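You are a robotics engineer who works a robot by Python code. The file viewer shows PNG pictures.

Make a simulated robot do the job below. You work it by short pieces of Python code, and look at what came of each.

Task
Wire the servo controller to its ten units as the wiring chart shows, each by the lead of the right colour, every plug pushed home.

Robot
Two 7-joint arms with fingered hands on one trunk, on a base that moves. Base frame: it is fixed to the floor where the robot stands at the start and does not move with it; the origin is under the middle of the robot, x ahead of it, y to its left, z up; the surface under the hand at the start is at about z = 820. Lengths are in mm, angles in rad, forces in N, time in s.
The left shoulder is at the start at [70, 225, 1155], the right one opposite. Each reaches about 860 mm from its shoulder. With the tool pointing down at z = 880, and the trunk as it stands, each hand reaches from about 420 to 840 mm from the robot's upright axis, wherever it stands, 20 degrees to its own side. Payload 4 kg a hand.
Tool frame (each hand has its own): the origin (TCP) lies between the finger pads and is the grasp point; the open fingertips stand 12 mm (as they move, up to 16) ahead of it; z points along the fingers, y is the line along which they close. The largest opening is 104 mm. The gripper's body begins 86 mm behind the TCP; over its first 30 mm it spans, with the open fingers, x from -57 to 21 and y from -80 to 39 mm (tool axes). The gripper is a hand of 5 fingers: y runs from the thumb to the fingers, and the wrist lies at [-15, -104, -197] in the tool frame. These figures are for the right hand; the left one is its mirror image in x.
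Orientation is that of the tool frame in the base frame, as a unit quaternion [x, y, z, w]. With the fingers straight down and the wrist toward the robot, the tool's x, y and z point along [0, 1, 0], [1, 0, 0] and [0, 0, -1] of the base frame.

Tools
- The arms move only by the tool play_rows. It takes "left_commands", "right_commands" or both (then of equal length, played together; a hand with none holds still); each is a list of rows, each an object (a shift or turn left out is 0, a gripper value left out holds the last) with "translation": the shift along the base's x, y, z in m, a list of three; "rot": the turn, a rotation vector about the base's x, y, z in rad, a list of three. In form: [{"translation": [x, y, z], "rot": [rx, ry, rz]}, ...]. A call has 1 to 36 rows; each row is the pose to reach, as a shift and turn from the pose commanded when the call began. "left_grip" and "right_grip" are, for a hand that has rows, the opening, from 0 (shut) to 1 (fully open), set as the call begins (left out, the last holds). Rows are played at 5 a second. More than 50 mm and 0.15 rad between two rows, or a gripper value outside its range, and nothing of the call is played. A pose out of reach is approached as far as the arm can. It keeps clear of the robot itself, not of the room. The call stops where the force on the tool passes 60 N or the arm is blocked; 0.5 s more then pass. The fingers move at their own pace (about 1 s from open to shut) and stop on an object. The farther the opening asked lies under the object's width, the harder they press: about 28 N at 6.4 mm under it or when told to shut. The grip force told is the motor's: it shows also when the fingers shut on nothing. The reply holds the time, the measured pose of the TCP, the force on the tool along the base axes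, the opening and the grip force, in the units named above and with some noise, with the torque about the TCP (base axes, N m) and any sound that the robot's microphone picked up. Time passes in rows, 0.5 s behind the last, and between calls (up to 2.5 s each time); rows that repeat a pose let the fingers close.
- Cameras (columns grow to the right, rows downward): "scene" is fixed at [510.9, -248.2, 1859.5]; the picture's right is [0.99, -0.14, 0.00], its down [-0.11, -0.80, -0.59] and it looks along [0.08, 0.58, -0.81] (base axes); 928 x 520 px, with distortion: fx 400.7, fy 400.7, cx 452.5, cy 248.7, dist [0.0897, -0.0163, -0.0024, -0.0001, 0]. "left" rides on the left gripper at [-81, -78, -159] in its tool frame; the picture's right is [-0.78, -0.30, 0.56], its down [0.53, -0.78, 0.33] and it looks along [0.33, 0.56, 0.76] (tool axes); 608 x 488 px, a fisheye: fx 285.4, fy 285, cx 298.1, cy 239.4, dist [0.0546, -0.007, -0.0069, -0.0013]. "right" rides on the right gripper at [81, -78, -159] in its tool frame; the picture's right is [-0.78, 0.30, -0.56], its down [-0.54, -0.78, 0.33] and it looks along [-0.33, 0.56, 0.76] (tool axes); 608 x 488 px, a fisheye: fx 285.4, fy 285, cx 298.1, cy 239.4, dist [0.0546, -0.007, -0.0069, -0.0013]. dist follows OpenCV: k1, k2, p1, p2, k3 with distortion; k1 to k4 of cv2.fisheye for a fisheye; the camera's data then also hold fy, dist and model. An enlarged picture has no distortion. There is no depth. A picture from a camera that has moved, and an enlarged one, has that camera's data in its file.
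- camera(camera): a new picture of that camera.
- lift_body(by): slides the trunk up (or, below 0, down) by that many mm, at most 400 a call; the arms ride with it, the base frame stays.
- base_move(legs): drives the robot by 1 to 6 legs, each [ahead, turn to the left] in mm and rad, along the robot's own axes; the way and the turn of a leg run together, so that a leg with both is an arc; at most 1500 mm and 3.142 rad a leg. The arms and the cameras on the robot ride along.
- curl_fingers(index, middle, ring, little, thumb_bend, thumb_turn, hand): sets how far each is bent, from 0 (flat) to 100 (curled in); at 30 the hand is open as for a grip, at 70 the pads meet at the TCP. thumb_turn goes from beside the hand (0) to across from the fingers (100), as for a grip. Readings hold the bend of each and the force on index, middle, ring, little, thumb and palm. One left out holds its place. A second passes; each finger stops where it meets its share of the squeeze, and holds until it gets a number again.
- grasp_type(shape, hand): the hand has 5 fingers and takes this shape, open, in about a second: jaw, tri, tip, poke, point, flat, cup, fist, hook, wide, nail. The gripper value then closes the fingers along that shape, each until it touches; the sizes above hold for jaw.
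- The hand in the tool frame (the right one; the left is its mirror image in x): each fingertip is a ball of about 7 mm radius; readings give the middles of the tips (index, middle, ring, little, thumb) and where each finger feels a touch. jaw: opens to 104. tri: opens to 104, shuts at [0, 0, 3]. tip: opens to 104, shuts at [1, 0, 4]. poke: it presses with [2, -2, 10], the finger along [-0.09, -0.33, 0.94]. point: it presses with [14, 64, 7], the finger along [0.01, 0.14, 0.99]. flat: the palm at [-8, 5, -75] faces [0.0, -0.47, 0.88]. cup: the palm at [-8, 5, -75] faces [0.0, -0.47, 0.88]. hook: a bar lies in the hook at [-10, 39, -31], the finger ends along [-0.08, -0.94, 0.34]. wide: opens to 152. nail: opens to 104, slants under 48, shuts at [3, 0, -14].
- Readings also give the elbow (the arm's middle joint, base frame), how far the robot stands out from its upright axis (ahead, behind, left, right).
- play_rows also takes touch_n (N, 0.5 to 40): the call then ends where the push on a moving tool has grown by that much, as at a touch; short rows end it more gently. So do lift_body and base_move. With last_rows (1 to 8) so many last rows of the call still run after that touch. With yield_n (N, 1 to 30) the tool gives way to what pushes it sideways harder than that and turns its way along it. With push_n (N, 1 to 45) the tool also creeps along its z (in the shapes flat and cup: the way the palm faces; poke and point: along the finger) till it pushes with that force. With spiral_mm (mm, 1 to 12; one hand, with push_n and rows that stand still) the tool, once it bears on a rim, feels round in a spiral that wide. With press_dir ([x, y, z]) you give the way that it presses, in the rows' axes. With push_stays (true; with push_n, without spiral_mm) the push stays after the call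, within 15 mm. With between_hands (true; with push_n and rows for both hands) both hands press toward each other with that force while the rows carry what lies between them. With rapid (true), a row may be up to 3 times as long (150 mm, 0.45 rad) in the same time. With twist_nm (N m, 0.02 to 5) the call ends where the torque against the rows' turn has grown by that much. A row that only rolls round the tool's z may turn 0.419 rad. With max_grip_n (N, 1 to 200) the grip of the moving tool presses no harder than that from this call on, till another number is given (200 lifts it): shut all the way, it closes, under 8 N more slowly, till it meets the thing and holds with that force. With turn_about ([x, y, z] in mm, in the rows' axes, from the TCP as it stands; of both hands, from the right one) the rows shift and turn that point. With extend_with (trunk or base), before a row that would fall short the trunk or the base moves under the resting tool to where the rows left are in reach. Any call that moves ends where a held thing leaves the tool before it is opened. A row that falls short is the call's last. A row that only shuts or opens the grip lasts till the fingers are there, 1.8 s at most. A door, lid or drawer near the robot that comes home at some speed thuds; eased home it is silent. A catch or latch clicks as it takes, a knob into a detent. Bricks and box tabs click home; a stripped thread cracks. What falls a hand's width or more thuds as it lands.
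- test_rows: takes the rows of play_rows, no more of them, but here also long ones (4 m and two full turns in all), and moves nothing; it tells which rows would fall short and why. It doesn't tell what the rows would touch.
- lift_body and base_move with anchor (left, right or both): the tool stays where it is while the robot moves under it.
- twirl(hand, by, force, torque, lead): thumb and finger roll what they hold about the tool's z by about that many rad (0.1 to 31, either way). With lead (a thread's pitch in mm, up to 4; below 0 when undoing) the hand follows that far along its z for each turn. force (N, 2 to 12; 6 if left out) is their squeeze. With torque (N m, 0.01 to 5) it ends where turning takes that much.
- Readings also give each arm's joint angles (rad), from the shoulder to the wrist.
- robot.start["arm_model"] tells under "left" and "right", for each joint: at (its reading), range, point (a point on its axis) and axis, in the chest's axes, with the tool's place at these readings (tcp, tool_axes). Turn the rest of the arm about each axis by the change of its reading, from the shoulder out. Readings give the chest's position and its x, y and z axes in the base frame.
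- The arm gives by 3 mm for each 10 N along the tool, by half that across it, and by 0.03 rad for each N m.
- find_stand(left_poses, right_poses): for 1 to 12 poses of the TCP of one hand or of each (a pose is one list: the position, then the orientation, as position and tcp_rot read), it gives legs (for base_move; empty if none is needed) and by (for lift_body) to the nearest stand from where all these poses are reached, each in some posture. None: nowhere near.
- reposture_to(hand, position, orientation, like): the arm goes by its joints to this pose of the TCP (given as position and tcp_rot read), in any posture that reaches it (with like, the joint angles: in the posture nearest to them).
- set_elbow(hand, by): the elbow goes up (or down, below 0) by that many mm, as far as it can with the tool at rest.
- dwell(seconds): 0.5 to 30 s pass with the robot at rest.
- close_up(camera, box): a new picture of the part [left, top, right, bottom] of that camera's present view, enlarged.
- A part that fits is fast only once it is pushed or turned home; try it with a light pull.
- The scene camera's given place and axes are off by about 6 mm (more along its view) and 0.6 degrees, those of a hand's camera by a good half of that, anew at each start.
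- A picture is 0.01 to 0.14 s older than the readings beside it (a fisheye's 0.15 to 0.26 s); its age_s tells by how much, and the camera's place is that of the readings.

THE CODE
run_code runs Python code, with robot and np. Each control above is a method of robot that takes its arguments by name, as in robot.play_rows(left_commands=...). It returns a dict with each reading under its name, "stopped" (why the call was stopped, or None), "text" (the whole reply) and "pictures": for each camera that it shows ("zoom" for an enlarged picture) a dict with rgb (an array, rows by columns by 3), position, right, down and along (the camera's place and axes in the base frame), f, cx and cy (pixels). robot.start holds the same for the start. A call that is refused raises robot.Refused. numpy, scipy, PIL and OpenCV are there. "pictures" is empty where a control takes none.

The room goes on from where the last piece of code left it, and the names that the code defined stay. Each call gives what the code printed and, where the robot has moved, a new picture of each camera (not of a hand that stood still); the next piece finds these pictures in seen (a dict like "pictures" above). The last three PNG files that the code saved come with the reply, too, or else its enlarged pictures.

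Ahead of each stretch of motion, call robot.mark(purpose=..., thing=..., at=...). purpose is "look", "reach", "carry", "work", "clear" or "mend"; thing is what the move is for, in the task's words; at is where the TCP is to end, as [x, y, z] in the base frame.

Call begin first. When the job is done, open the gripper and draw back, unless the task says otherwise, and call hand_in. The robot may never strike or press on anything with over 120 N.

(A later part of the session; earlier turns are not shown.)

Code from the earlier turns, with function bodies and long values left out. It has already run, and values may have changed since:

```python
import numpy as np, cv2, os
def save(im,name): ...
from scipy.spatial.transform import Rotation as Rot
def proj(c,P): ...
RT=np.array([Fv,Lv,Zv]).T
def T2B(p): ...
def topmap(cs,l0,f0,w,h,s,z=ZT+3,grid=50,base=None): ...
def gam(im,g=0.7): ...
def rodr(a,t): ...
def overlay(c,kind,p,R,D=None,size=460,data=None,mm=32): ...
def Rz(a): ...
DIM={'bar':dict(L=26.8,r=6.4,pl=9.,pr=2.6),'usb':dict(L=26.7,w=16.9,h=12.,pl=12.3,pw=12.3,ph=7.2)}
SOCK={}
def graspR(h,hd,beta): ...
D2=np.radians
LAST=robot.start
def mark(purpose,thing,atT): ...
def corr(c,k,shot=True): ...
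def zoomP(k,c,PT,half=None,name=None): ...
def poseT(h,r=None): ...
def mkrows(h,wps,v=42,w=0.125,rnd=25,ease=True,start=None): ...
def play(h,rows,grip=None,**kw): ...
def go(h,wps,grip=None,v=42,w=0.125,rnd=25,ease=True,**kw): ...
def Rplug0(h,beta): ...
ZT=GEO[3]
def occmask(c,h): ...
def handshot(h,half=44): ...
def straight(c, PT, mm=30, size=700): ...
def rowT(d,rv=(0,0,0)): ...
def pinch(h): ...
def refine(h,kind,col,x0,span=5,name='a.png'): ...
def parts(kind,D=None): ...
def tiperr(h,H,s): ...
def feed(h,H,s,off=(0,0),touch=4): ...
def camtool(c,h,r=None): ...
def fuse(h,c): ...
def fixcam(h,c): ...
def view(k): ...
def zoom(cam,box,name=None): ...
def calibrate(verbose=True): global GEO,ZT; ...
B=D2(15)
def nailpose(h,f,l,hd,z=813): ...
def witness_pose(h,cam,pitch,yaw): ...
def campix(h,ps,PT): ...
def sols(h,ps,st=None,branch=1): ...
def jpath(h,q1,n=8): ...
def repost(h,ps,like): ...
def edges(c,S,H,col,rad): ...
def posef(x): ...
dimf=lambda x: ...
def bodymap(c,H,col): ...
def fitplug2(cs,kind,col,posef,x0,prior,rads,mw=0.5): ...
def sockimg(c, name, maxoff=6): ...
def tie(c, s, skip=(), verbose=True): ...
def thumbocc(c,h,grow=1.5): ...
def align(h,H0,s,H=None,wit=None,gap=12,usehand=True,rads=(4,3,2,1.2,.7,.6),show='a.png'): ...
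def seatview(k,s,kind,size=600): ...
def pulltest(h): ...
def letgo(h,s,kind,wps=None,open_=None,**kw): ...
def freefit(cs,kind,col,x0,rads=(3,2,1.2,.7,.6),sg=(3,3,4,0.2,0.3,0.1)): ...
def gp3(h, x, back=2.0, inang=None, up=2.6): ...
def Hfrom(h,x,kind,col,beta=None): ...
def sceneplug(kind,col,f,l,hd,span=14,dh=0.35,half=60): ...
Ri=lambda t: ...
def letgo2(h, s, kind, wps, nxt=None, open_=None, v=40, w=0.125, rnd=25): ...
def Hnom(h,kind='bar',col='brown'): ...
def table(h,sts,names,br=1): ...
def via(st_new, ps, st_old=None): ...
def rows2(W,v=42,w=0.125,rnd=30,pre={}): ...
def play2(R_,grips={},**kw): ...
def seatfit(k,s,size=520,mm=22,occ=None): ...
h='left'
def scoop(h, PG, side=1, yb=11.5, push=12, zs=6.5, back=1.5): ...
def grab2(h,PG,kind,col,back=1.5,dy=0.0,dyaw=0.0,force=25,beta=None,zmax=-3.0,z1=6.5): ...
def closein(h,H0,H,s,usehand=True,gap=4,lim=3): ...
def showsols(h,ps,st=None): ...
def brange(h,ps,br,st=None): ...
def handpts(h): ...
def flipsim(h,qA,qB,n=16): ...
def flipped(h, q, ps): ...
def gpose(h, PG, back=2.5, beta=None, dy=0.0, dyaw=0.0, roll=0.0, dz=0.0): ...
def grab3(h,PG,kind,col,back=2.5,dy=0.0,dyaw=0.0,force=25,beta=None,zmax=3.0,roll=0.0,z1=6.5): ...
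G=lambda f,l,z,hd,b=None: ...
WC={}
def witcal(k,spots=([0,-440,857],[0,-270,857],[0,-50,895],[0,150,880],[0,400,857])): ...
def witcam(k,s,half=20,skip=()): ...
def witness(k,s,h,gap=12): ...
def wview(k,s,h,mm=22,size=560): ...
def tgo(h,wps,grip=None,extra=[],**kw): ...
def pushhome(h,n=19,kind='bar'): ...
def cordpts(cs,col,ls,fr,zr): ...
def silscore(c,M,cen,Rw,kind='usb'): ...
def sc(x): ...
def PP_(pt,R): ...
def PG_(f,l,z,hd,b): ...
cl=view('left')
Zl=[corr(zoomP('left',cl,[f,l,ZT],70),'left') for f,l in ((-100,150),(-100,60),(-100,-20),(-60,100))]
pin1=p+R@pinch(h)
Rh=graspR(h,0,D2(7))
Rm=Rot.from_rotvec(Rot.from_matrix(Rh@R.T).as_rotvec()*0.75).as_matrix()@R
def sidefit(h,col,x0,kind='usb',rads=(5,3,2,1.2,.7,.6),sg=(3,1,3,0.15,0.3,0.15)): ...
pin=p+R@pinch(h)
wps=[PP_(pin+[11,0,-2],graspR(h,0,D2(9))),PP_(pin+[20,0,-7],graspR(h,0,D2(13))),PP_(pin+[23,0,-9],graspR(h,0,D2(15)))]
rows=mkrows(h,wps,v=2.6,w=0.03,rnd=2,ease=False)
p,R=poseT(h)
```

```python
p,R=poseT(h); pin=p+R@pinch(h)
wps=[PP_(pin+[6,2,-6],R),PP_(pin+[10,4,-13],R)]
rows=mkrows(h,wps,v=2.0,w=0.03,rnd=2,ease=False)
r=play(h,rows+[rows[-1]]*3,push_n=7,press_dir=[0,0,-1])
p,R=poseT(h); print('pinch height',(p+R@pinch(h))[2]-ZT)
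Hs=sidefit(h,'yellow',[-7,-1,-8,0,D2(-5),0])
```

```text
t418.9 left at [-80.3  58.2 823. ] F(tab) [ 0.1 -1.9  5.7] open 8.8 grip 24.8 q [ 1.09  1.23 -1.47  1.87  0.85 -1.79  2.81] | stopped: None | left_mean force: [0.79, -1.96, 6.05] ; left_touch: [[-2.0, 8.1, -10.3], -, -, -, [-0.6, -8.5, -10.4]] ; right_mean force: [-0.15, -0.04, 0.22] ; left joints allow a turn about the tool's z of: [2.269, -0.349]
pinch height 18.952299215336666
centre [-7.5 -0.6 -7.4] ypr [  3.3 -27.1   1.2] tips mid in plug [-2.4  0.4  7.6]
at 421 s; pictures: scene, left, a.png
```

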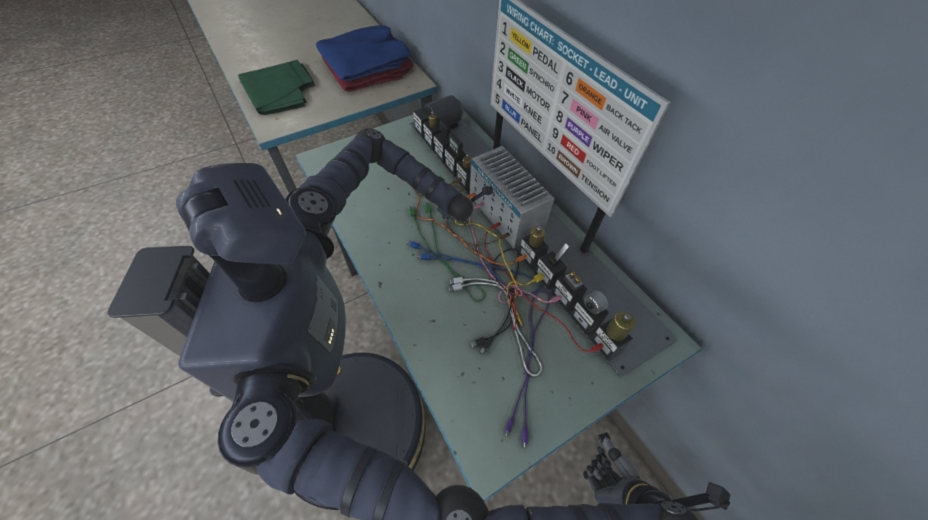

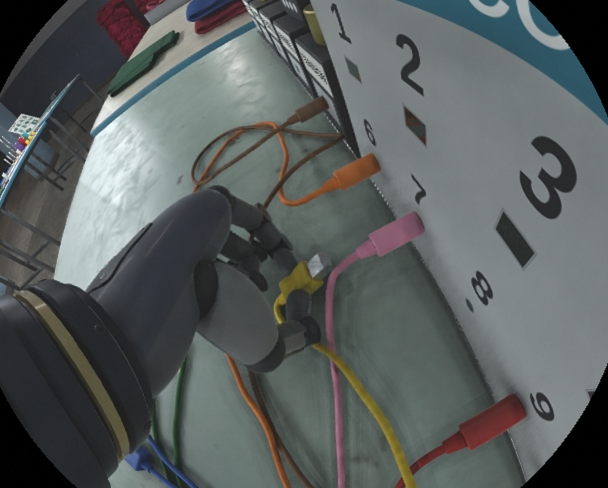

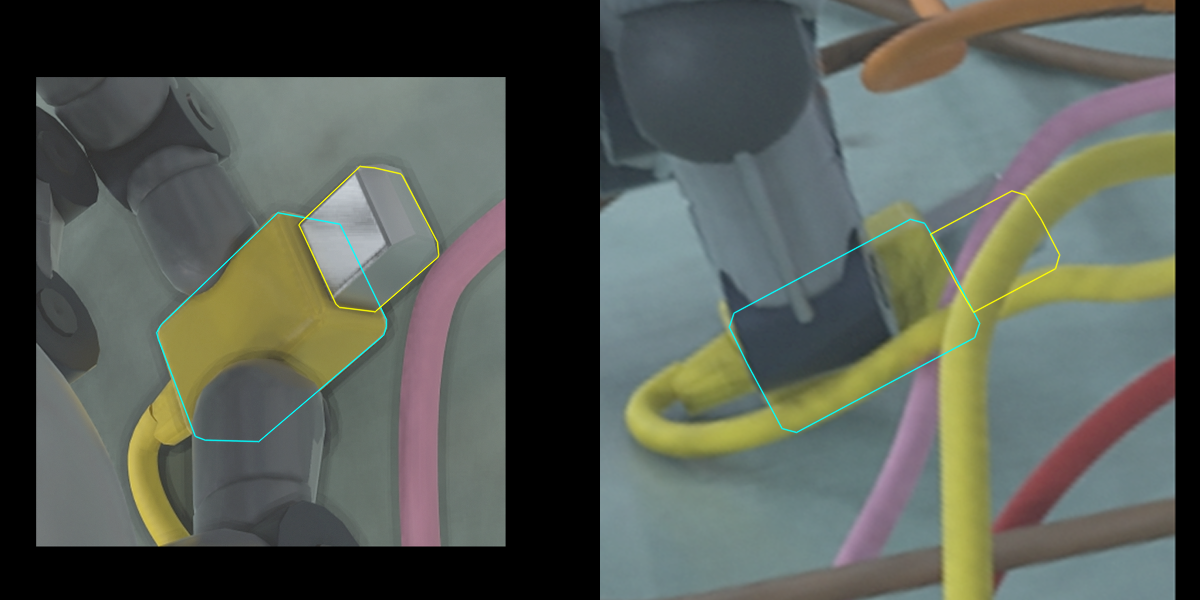

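```python
p,R=poseT(h); pin=p+R@pinch(h)
rows=mkrows(h,[PP_(pin+[2,1,-7],R)],v=1.6,w=0.03,rnd=2,ease=False)
r=play(h,rows+[rows[-1]]*3,push_n=7,press_dir=[0,0,-1])
p,R=poseT(h); print('pinch height',(p+R@pinch(h))[2]-ZT)
Hs=sidefit(h,'yellow',[-7,-1,-8,0,D2(-5),0])
```

```text
t425.9 left at [-77.5  59.9 821.9] F(tab) [-1.8 -4.   7.8] open 9.1 grip 25.0 q [ 1.09  1.23 -1.47  1.86  0.84 -1.78  2.8 ] | stopped: None | left_mean force: [0.12, -3.27, 7.67] ; left_touch: [[-1.9, 8.1, -10.3], -, -, -, [-1.7, -8.8, -11.1]] ; right_mean force: [0.24, 0.27, -0.18] ; left joints allow a turn about the tool's z of: [2.269, -0.349]
pinch height 17.852570427016417
centre [-6.4 -0.4 -7.3] ypr [  1.4 -22.9   6.8] tips mid in plug [-1.8  0.7  7.4]
at 426 s; pictures: scene, a.png
```

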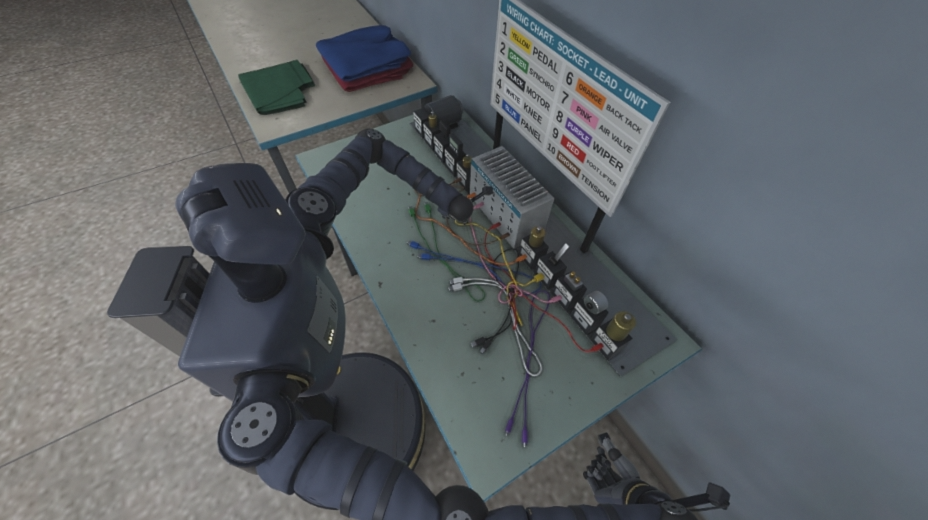

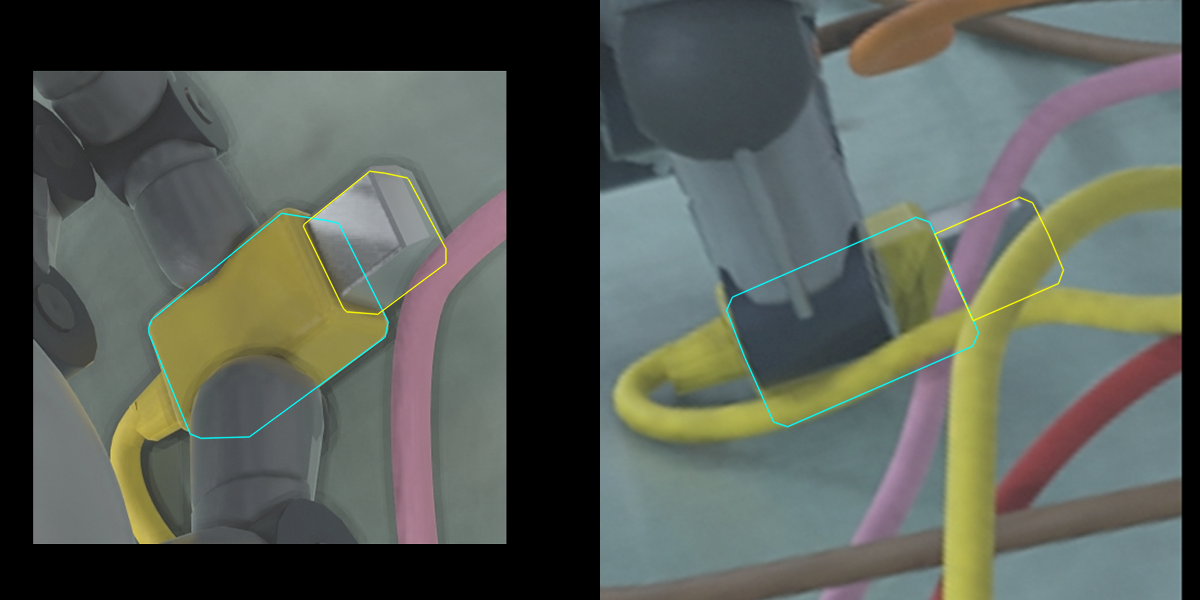

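```python
p,R=poseT(h); pin=p+R@pinch(h)
r=go(h,[PP_(pin+[-3,1,11],R),PP_(pin+[-24,26,11],R),PP_(pin+[-25,27,2],R)],v=10,rnd=6)
p,R=poseT(h); pin=p+R@pinch(h)
rows=mkrows(h,[PP_(pin+[1,0,-6],R)],v=1.6,w=0.03,rnd=2,ease=False)
r=play(h,rows+[rows[-1]]*2,push_n=6,press_dir=[0,0,-1])
p,R=poseT(h); print('pinch height',(p+R@pinch(h))[2]-ZT)
Hs=sidefit(h,'yellow',[-6,-1,-8,0,D2(-5),0])
```

```text
t427.7 left at [-101.8   87.7  821.9] F(tab) [ 2.4 -0.5  4.3] open 9.2 grip 24.2 q [ 1.04  1.34 -1.47  1.96  0.83 -1.75  2.82] | stopped: None | left_touch: [[-2.8, 7.6, -10.0], -, -, -, [-1.9, -9.0, -11.6]] ; left joints allow a turn about the tool's z of: [6.283, -0.349]
t429.1 left at [-100.6   88.4  820.2] F(tab) [ 0.3 -0.2  6.8] open 9.3 grip 24.8 q [ 1.04  1.33 -1.47  1.96  0.83 -1.76  2.83] | stopped: None | left_mean force: [1.29, 0.05, 7.93] ; left_touch: [[-2.7, 8.1, -10.5], -, -, -, [-2.5, -9.1, -12.8]] ; right_mean force: [0.1, 0.0, -0.02] ; left joints allow a turn about the tool's z of: [6.283, -0.349]
pinch height 16.153287286357113
centre [-7.2 -1.7 -9.5] ypr [  1.  -20.6  -0.2] tips mid in plug [-3.6  1.   5.3]
at 429 s; pictures: scene, left, a.png
```

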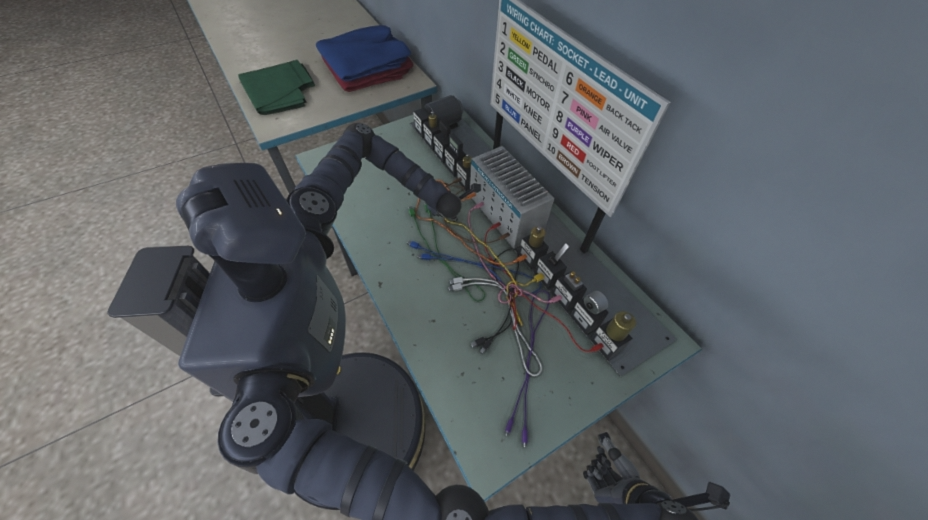

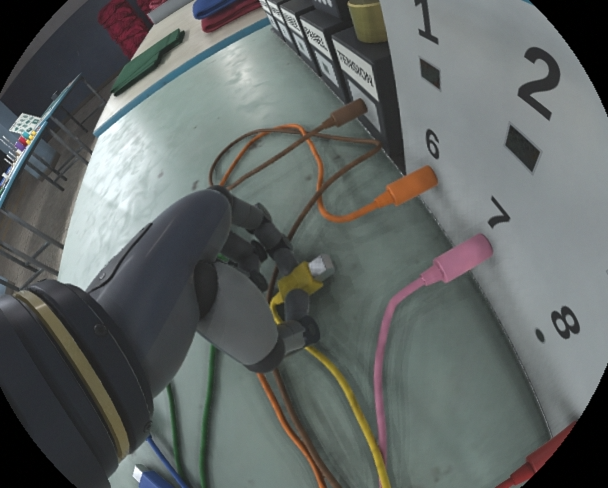

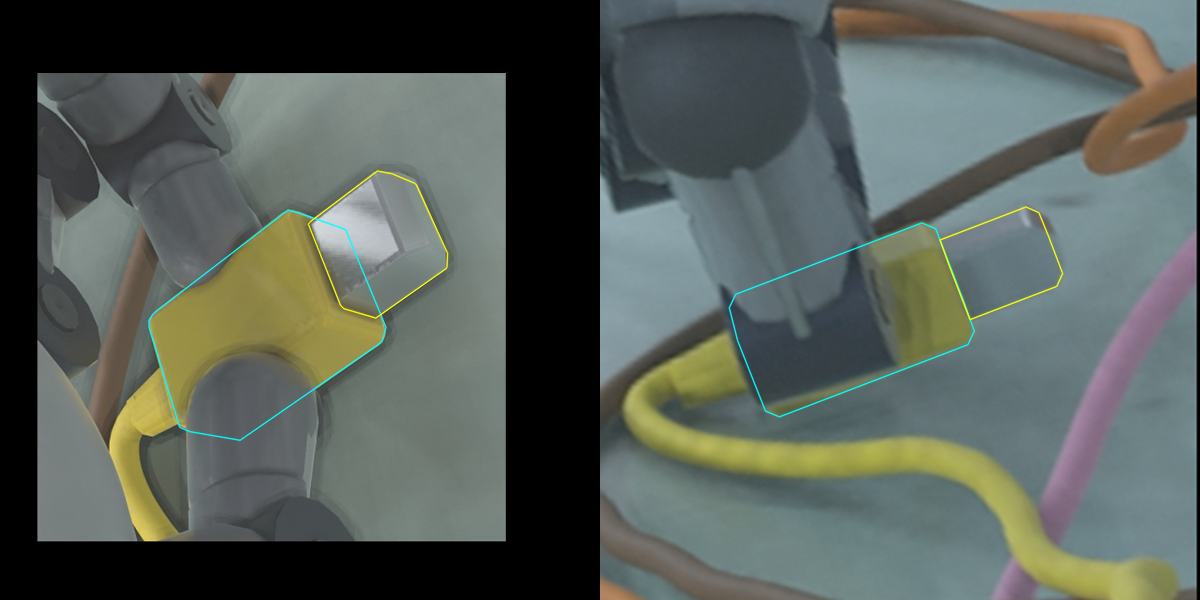

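```python
p,R=poseT(h); cen=p+R@Hs['c']
r=play(h,[rowT([0,0,1.5]),rowT([0,0,2]),rowT([0,0,2]),rowT([0,0,2])],grip=24/104)
PG=refine(h,'usb','yellow',np.r_[cen[:2],ZT+6,0,0,0],name='b.png',span=6)
H0=grab3(h,PG,'usb','yellow',back=3.5,zmax=5)
```

```text
t430.5 left at [-102.2   88.4  819.9] F(tab) [ 0.1 -0.3 -0.1] open 24.6 grip 0.1 q [ 1.04  1.34 -1.47  1.96  0.83 -1.75  2.83] | stopped: None | left_mean force: [-0.04, -0.08, 0.02] ; right_mean force: [0.08, -0.27, 0.22] ; left joints allow a turn about the tool's z of: [6.283, -0.349]
yellow score 0.96 [-102.6   86.7  824. ] hd 7.0 pitch 1.4 roll 1.5
in tool [-0.5 -1.3 -3.7]
t432.4 left at [-106.5   86.3  813.3] F(tab) [ 0.1  0.5 -0.2] open 24.9 grip 0.0 q [ 1.03  1.29 -1.45  1.92  0.88 -1.81  2.93] | stopped: stopped in row 7 (left hand): the force on the tool changed by as much as was asked; the commanded pose now lies on the row's line, as far along as the tool got | left joints allow a turn about the tool's z of: [6.283, -0.175] ; stopped in row 7 (left hand): the force on the tool changed by as much as was asked; the commanded pose now lies on the row's line, as far along as the tool got
height over plan 0.3
t434.5 left at [-106.3   86.4  813.1] F(tab) [ 0.7 -0.3  3.5] open 8.2 grip 24.5 q [ 1.03  1.29 -1.45  1.92  0.88 -1.81  2.93] | stopped: None | left_mean force: [0.56, 0.39, 3.31] ; left_touch: [[-3.3, 6.6, -14.1], -, -, -, [-3.4, -10.2, -14.8]] ; right_mean force: [-0.2, -0.1, 0.03] ; left joints allow a turn about the tool's z of: [6.283, -0.175]
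[-3.3, 11.3, -13.9] [-3.1, -11.4, -16.1] [22.9, 0.0, 0.0, 0.0, 24.8, 0.1]
yellow score 0.91 [-102.7   86.7  824.8] hd 11.0 pitch -2.6 roll -1.2
in hand: centre [-6.02  0.49 -9.61] pinch in plug [-4.1 -0.3  4.5] yaw pitch roll [ 4.8 -0.9 -0.8] sd [0.22 0.2  0.38] [0.6 0.9 1.5]
at 435 s; pictures: scene, left, b.png, a.png
```

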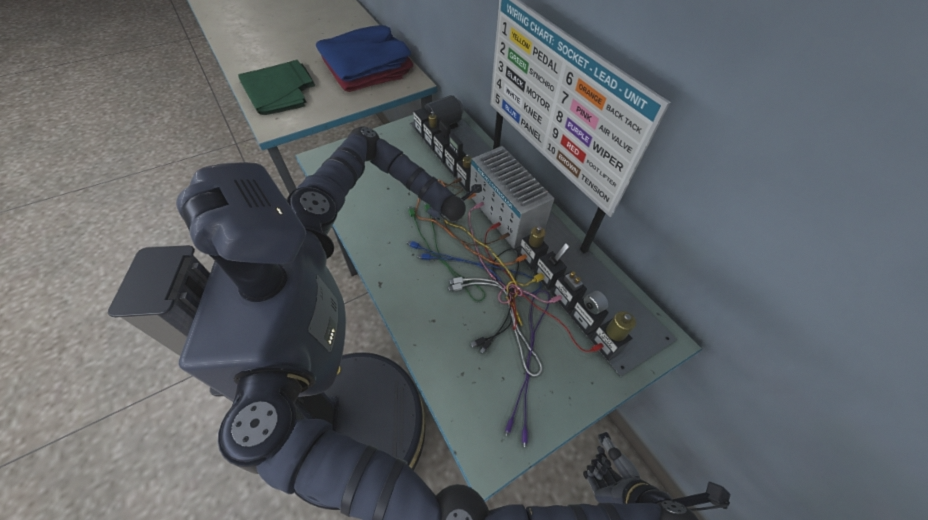

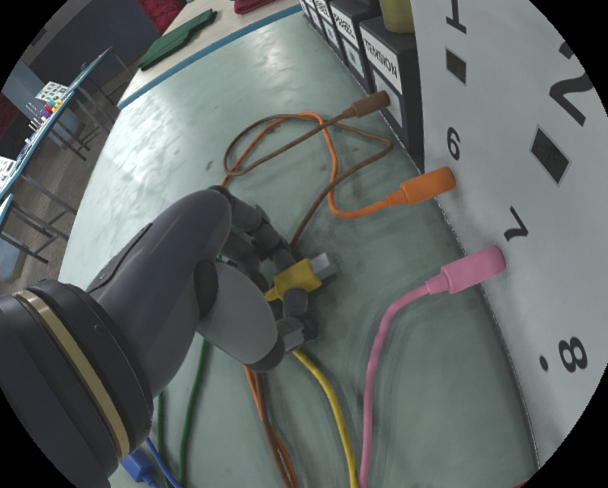

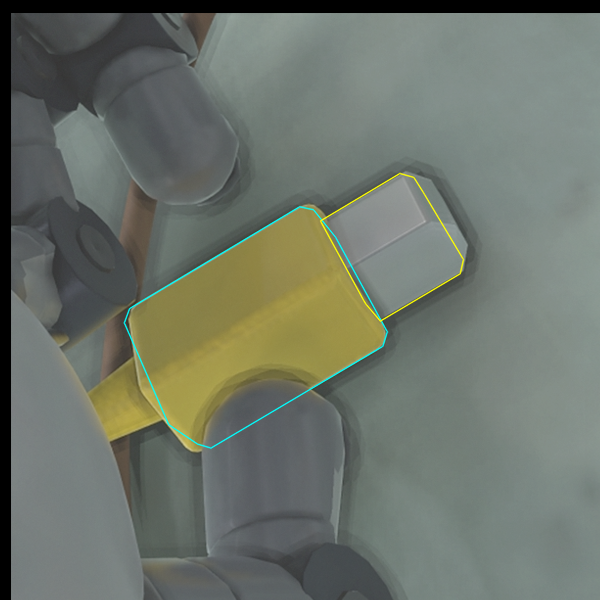

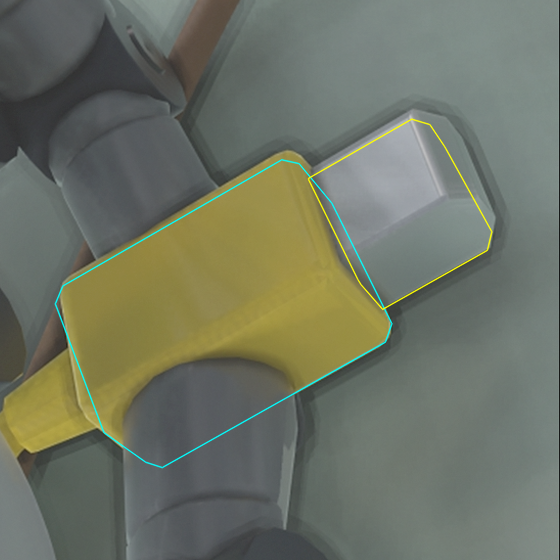

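```python
import inspect,time
p,R=poseT('left'); PT=p+R@pinch('left'); print(p,PT,H0['x'],np.degrees(H0['x'][3:]))
cH=handshot('left',40)
k='right'
z=corr(zoomP(k,view(k),PT,25),k,False)
zs=zoomP('scene',view('scene'),PT,25)
import cv2
def rs(a,s=600): return cv2.resize(a,(s,s),interpolation=cv2.INTER_CUBIC)
save(np.hstack([rs(cH['rgb']),rs(z['rgb']),rs(zs['rgb'])]),'a.png')
print(LAST['left_fingertips'],LAST['left_opening'] if 'left_opening' in LAST else [k for k in LAST])
```

```text
[-105.912   85.784  814.101] [-105.684   85.744  828.659] [-6.017  0.486 -9.613  0.083 -0.016 -0.015] [ 4.753 -0.899 -0.85 ]
[[-3.3, 11.3, -13.9], [7.9, -3.8, -58.0], [24.3, -5.4, -64.9], [36.6, -6.5, -70.1], [-3.1, -11.4, -16.1]] 8.2
at 435 s; pictures: a.png
```

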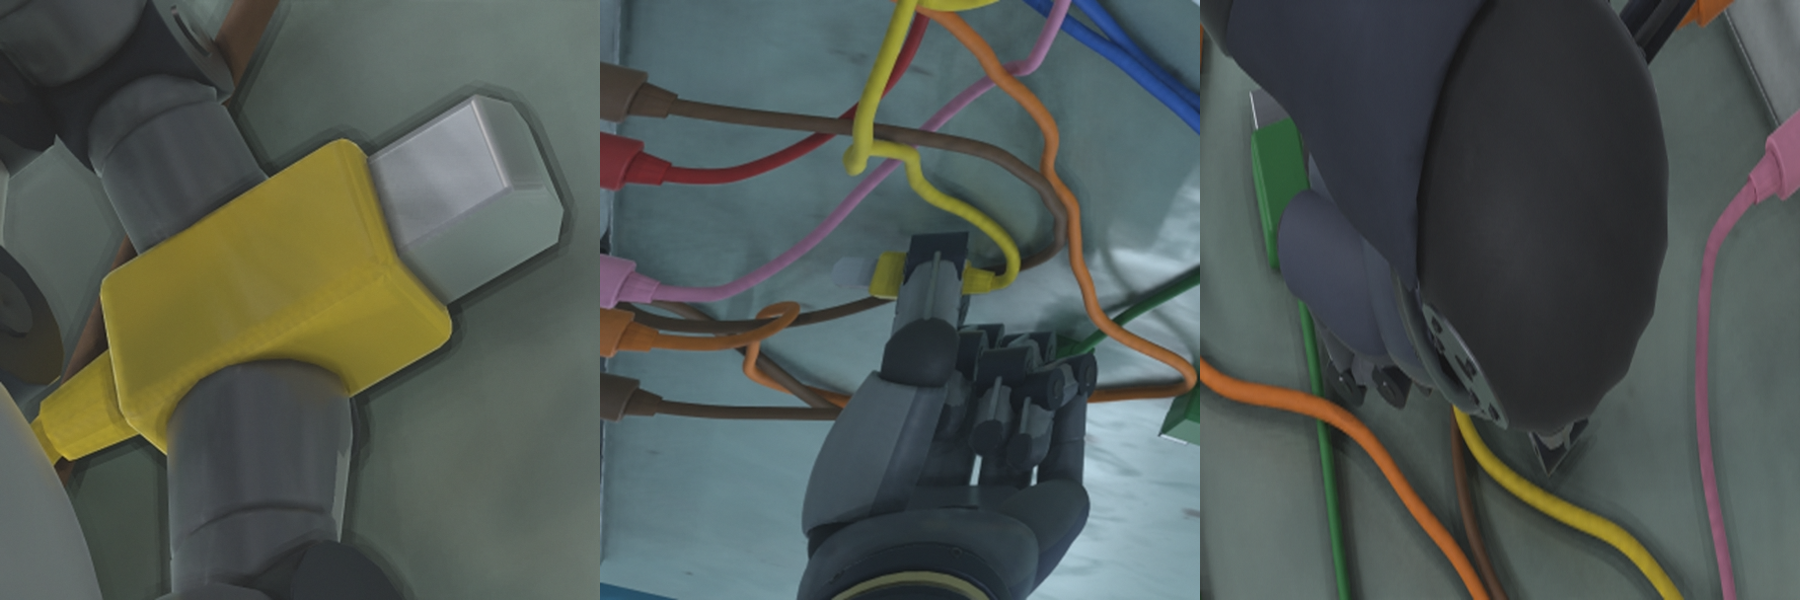

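```python
res=[]
for r0 in (90,-90+180-20,90+20):
    x0=H0['x'].copy(); x0[5]=np.radians(r0); x0[2]-=2
    Hs=sidefit('left','yellow',x0,sg=(3,2,3,0.15,0.3,0.3))
    res.append(Hs)
Hs=sidefit('left','yellow',res[0]['x'],sg=(3,2,3,0.15,0.3,0.3))
print(DIM)
```

```text
centre [ -8.7  -1.7 -14. ] ypr [ 1.3 -8.1 61.6] tips mid in plug [-5.6  1.2 -1.4]
centre [ -8.6  -1.8 -14.4] ypr [ 1.5 -7.3 53.1] tips mid in plug [-5.3  1.  -1.7]
centre [ -8.8  -1.8 -14.1] ypr [ 1.2 -8.1 62.6] tips mid in plug [-5.7  1.1 -1.5]
centre [ -8.7  -2.1 -14.9] ypr [ 1.5 -7.4 51.2] tips mid in plug [-5.4  0.9 -2.1]
{'bar': {'L': 26.8, 'r': 6.4, 'pl': 9.0, 'pr': 2.6}, 'usb': {'L': 26.7, 'w': 16.9, 'h': 12.0, 'pl': 12.3, 'pw': 12.3, 'ph': 7.2}}
at 435 s; pictures: a.png
```

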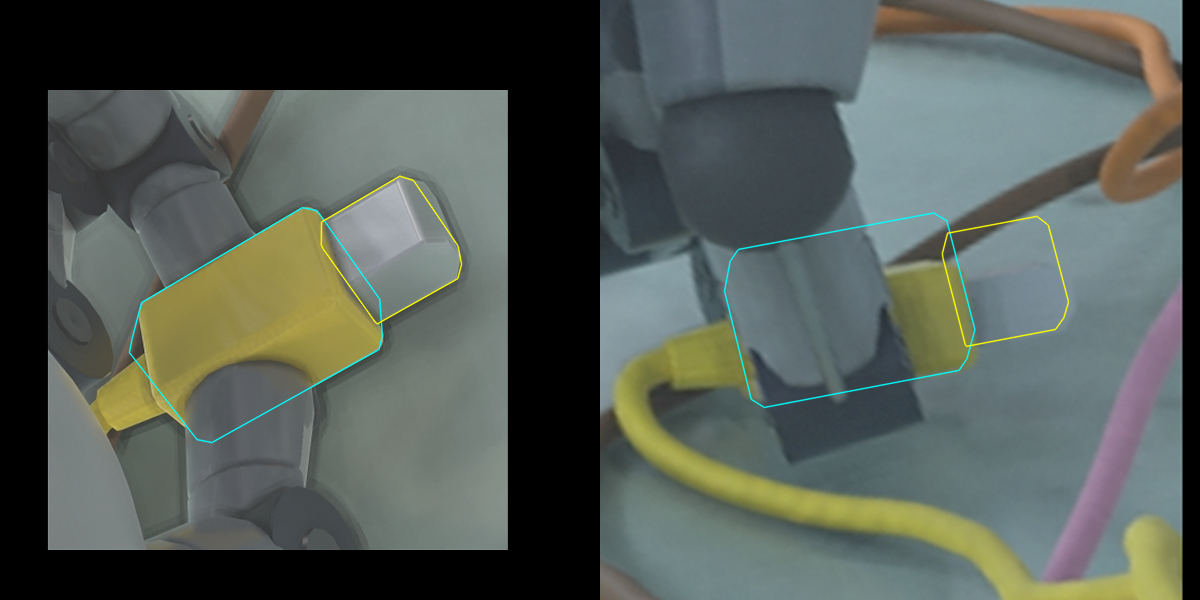

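```python
res=[]
for r0 in (-45,-25):
    x0=H0['x'].copy(); x0[5]=np.radians(r0); x0[:3]=[-7,0,-12]
    Hs=sidefit('left','yellow',x0,sg=(3,2,3,0.15,0.3,0.3))
    res.append(Hs)
Hs=sidefit('left','yellow',res[1]['x'],sg=(3,2,3,0.15,0.3,0.3),rads=(2,1.2,.7,.6))
```

```text
centre [ -8.5  -1.6 -13.9] ypr [ 0.8 -8.7 -5.5] tips mid in plug [-5.3  1.5  0.6]
centre [ -8.4  -1.5 -13.8] ypr [ 0.8 -8.7 -4.8] tips mid in plug [-5.3  1.5  0.7]
centre [ -8.5  -1.5 -13.9] ypr [ 0.7 -8.8 -4.6] tips mid in plug [-5.3  1.5  0.7]
at 435 s; pictures: a.png
```

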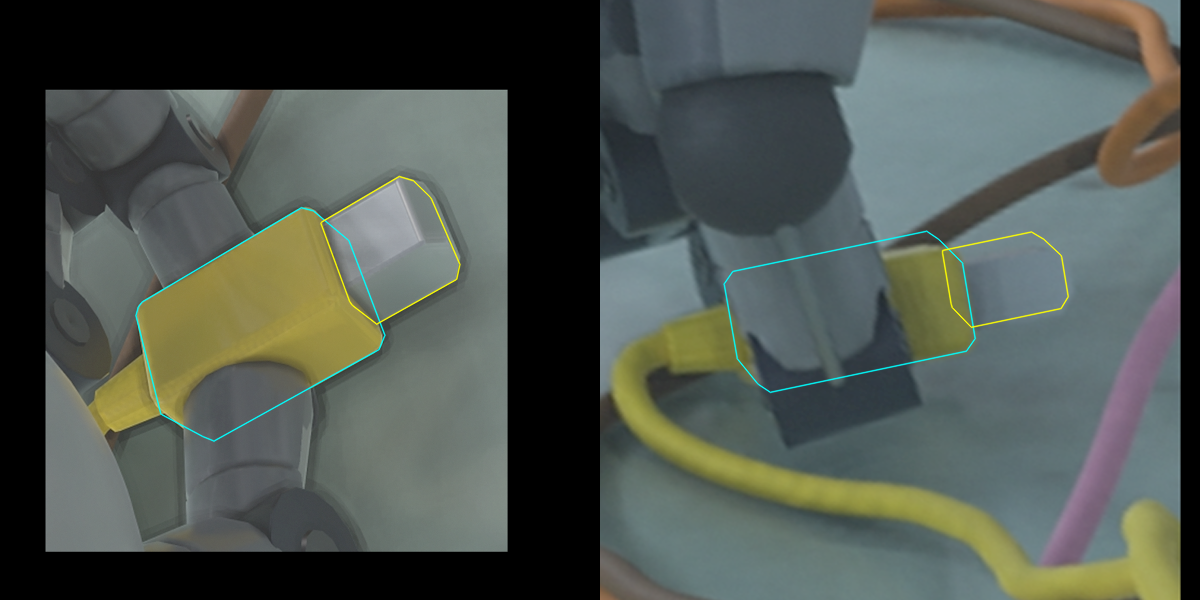

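```python
h='left'; p,R=poseT(h); R0=Rplug0(h,B); PT=p+R@pinch(h)
cH=handshot(h)
k='right'
z=corr(zoomP(k,view(k),PT,20),k,False); z['position']=WC[k]['position']; z['right'],z['down'],z['along']=WC[k]['R']; cW=straight(z,PT,45,400)
def wire(c,x,size=450,mm=28,dl=np.zeros(3)):
    Rl=R0@Rz(x[3])@rodr([0,1,0],x[4])@rodr([1,0,0],x[5]); D=DIM['usb']; ctr=p+R@x[:3]+dl; Rw=R@Rl
    q0=proj(c,T2B(np.array([ctr+Rw[:,0]*6])))[0]; d=np.linalg.norm(T2B(ctr)-c['position']); s=size/(2*mm*c['f']/d)
    M=np.array([[s,0,size/2-s*q0[0]],[0,s,size/2-s*q0[1]]]); im=cv2.warpAffine(c['rgb'],M,(size,size),flags=cv2.INTER_CUBIC)
    im=np.clip(im.astype(float)*1.4,0,255).astype(np.uint8)
    for (x0,x1,w,hh,colr) in ((-D['L']/2,D['L']/2,D['w']/2-.3,D['h']/2-.3,(0,255,255)),(D['L']/2,D['L']/2+D['pl'],D['pw']/2-.3,D['ph']/2-.3,(255,0,0))):
        V=np.array([[a,b*w,cc*hh] for a in (x0,x1) for b,cc in((1,1),(1,-1),(-1,-1),(-1,1))]); q=proj(c,T2B(ctr+V@Rw.T))@M[:,:2].T+M[:,2]
        for i,j in [(0,1),(1,2),(2,3),(3,0),(4,5),(5,6),(6,7),(7,4),(0,4),(1,5),(2,6),(3,7)]:
            cv2.line(im,tuple((q[i]*16).astype(int)),tuple((q[j]*16).astype(int)),colr,1,cv2.LINE_AA,4)
    return im
rows_=[]
for c in (cH,cW):
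    rows_.append(np.hstack([wire(c,np.r_[Hs['x'][:5],np.radians(r)]) for r in (-5,-25,-45,-90)]))
save(np.vstack(rows_),'a.png')
```

```text
at 435 s; pictures: a.png
```

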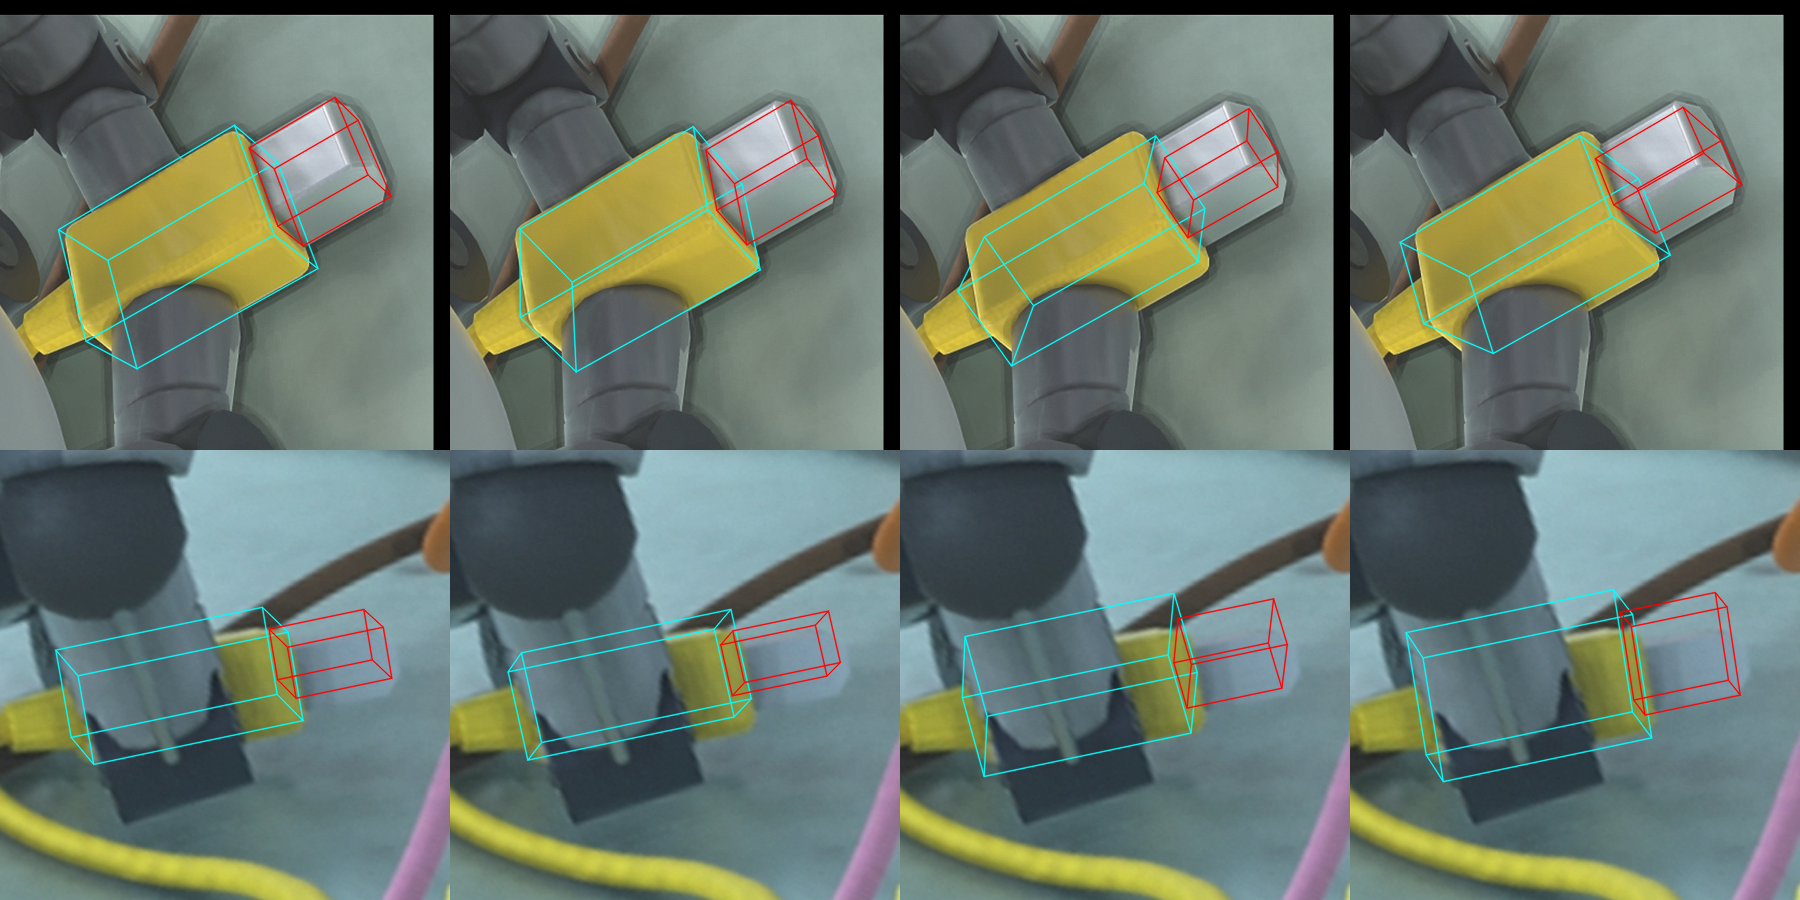

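```python
print({k:LAST[k] for k in LAST if k.startswith('left') and ('touch' in k or 'force' in k)})
import io,contextlib
ims=[]
for r in (-12,-18,-24,-30):
    x0=Hs['x'].copy(); x0[5]=np.radians(r)
    Hr=sidefit('left','yellow',x0,sg=(3,2,3,0.15,0.3,0.001),rads=(2,1.2,.7,.6))
    p,R=poseT(h); cH=handshot(h)
    ims.append(wire(cH,Hr['x'],size=700,mm=24))
save(np.vstack([np.hstack(ims[:2]),np.hstack(ims[2:])]),'a.png')
```

```text
{'left_wrist_force': [0.8, 0.0, 3.5], 'left_mean force': [0.56, 0.39, 3.31], 'left_grip_force': 24.5, 'left_finger forces': [22.9, 0.0, 0.0, 0.0, 24.8, 0.1], 'left_touch': [[-3.3, 6.6, -14.1], None, None, None, [-3.4, -10.2, -14.8]]}
centre [ -8.9  -2.3 -15.2] ypr [  1.   -8.3 -12. ] tips mid in plug [-5.6  2.4 -0.4]
centre [-10.   -3.4 -17.2] ypr [  1.  -8. -18.] tips mid in plug [-6.4  4.3 -1.8]
centre [ -9.3  -3.1 -15.9] ypr [  2.7  -4.9 -24. ] tips mid in plug [-5.7  3.8 -0.5]
centre [ -8.6  -2.2 -13.6] ypr [  1.9  -6.  -30. ] tips mid in plug [-5.5  1.7  1.6]
at 435 s; pictures: a.png
```

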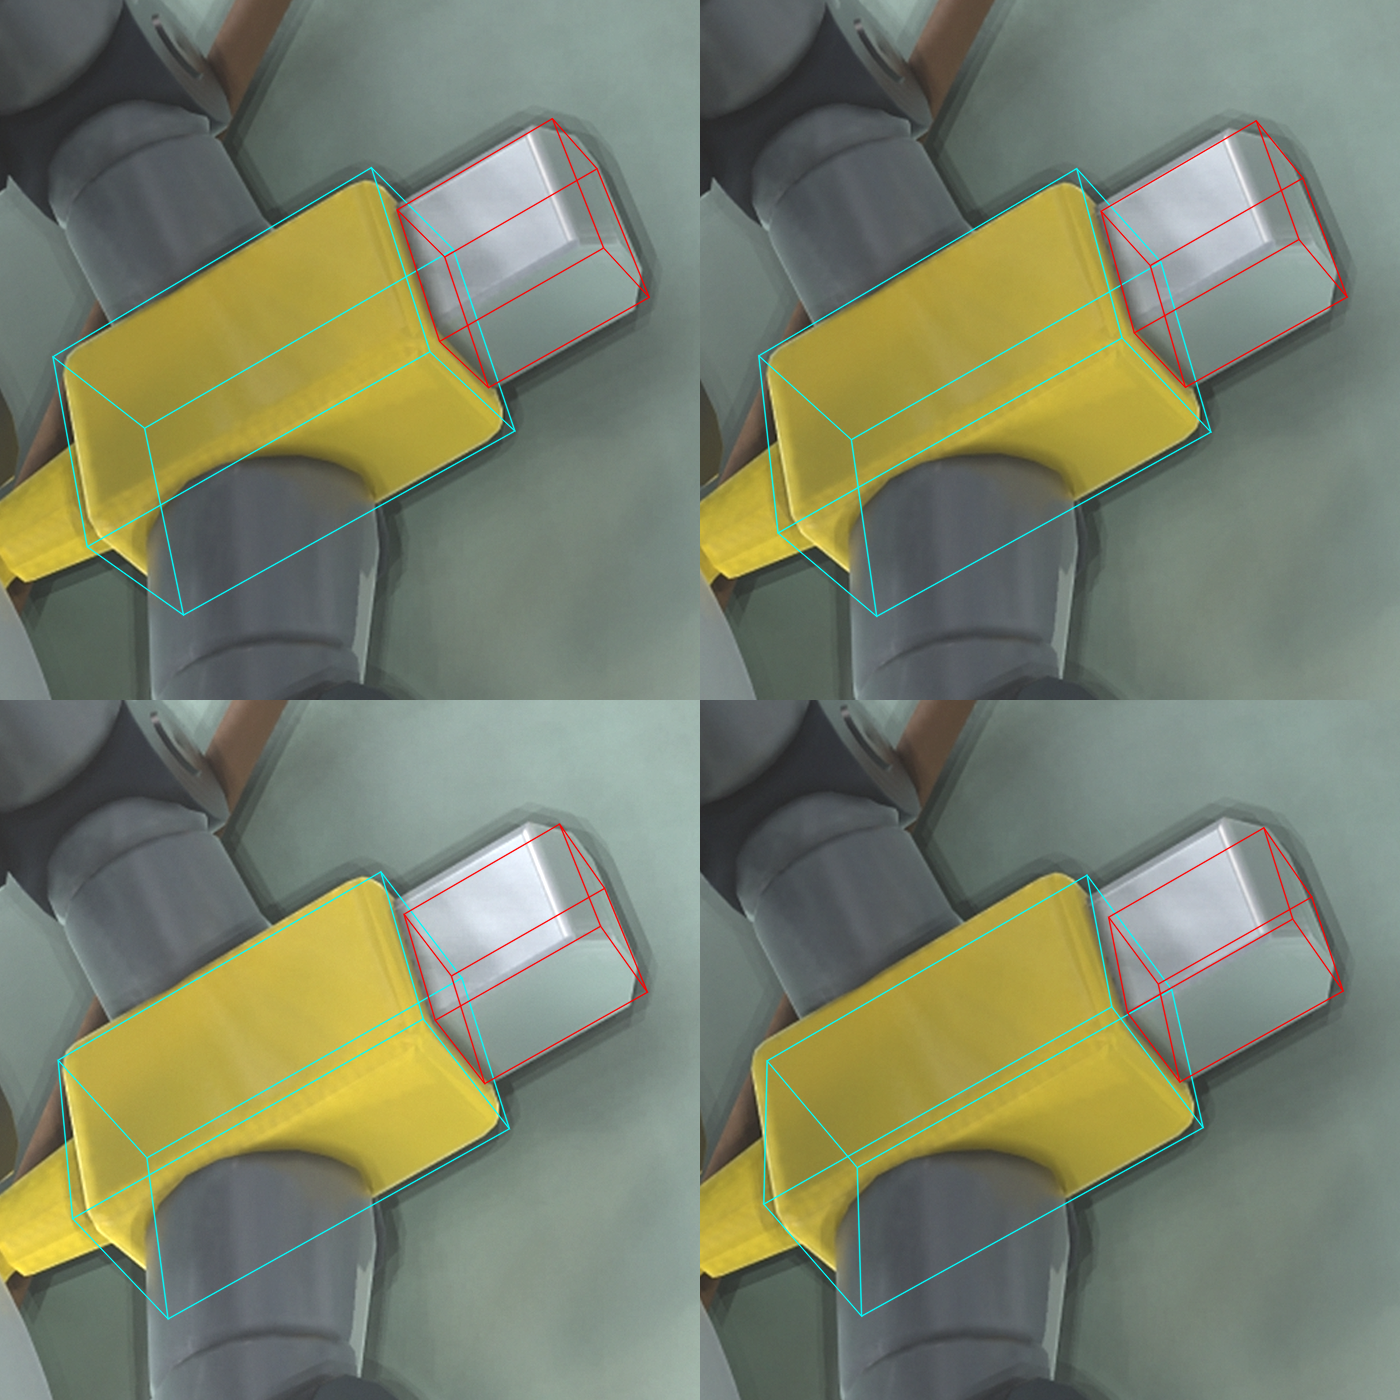

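```python
c=view('left'); p,R=poseT('left')
Rl=R0@Rz(0)@rodr([0,1,0],-.14); tipP=p+R@(np.array([-9,-2,-15])+Rl[:,0]*20)
ims=[]
for k,PT,half in (('left',tipP,18),('left',SOCK['1'],20),('left',np.array([-152,170,ZT+6]),25),('right',tipP,8),('right',SOCK['5'],8),('scene',SOCK['2'],10)):
    try:
        z=zoomP(k,view(k),PT,half); ims.append(gam(rs(z['rgb']),0.75))
    except Exception as e: print(k,e); ims.append(np.zeros((600,600,3),np.uint8))
save(np.vstack([np.hstack(ims[:3]),np.hstack(ims[3:])]),'a.png'); save(c['rgb'],'b.png')
```

```text
at 435 s; pictures: a.png, b.png
```

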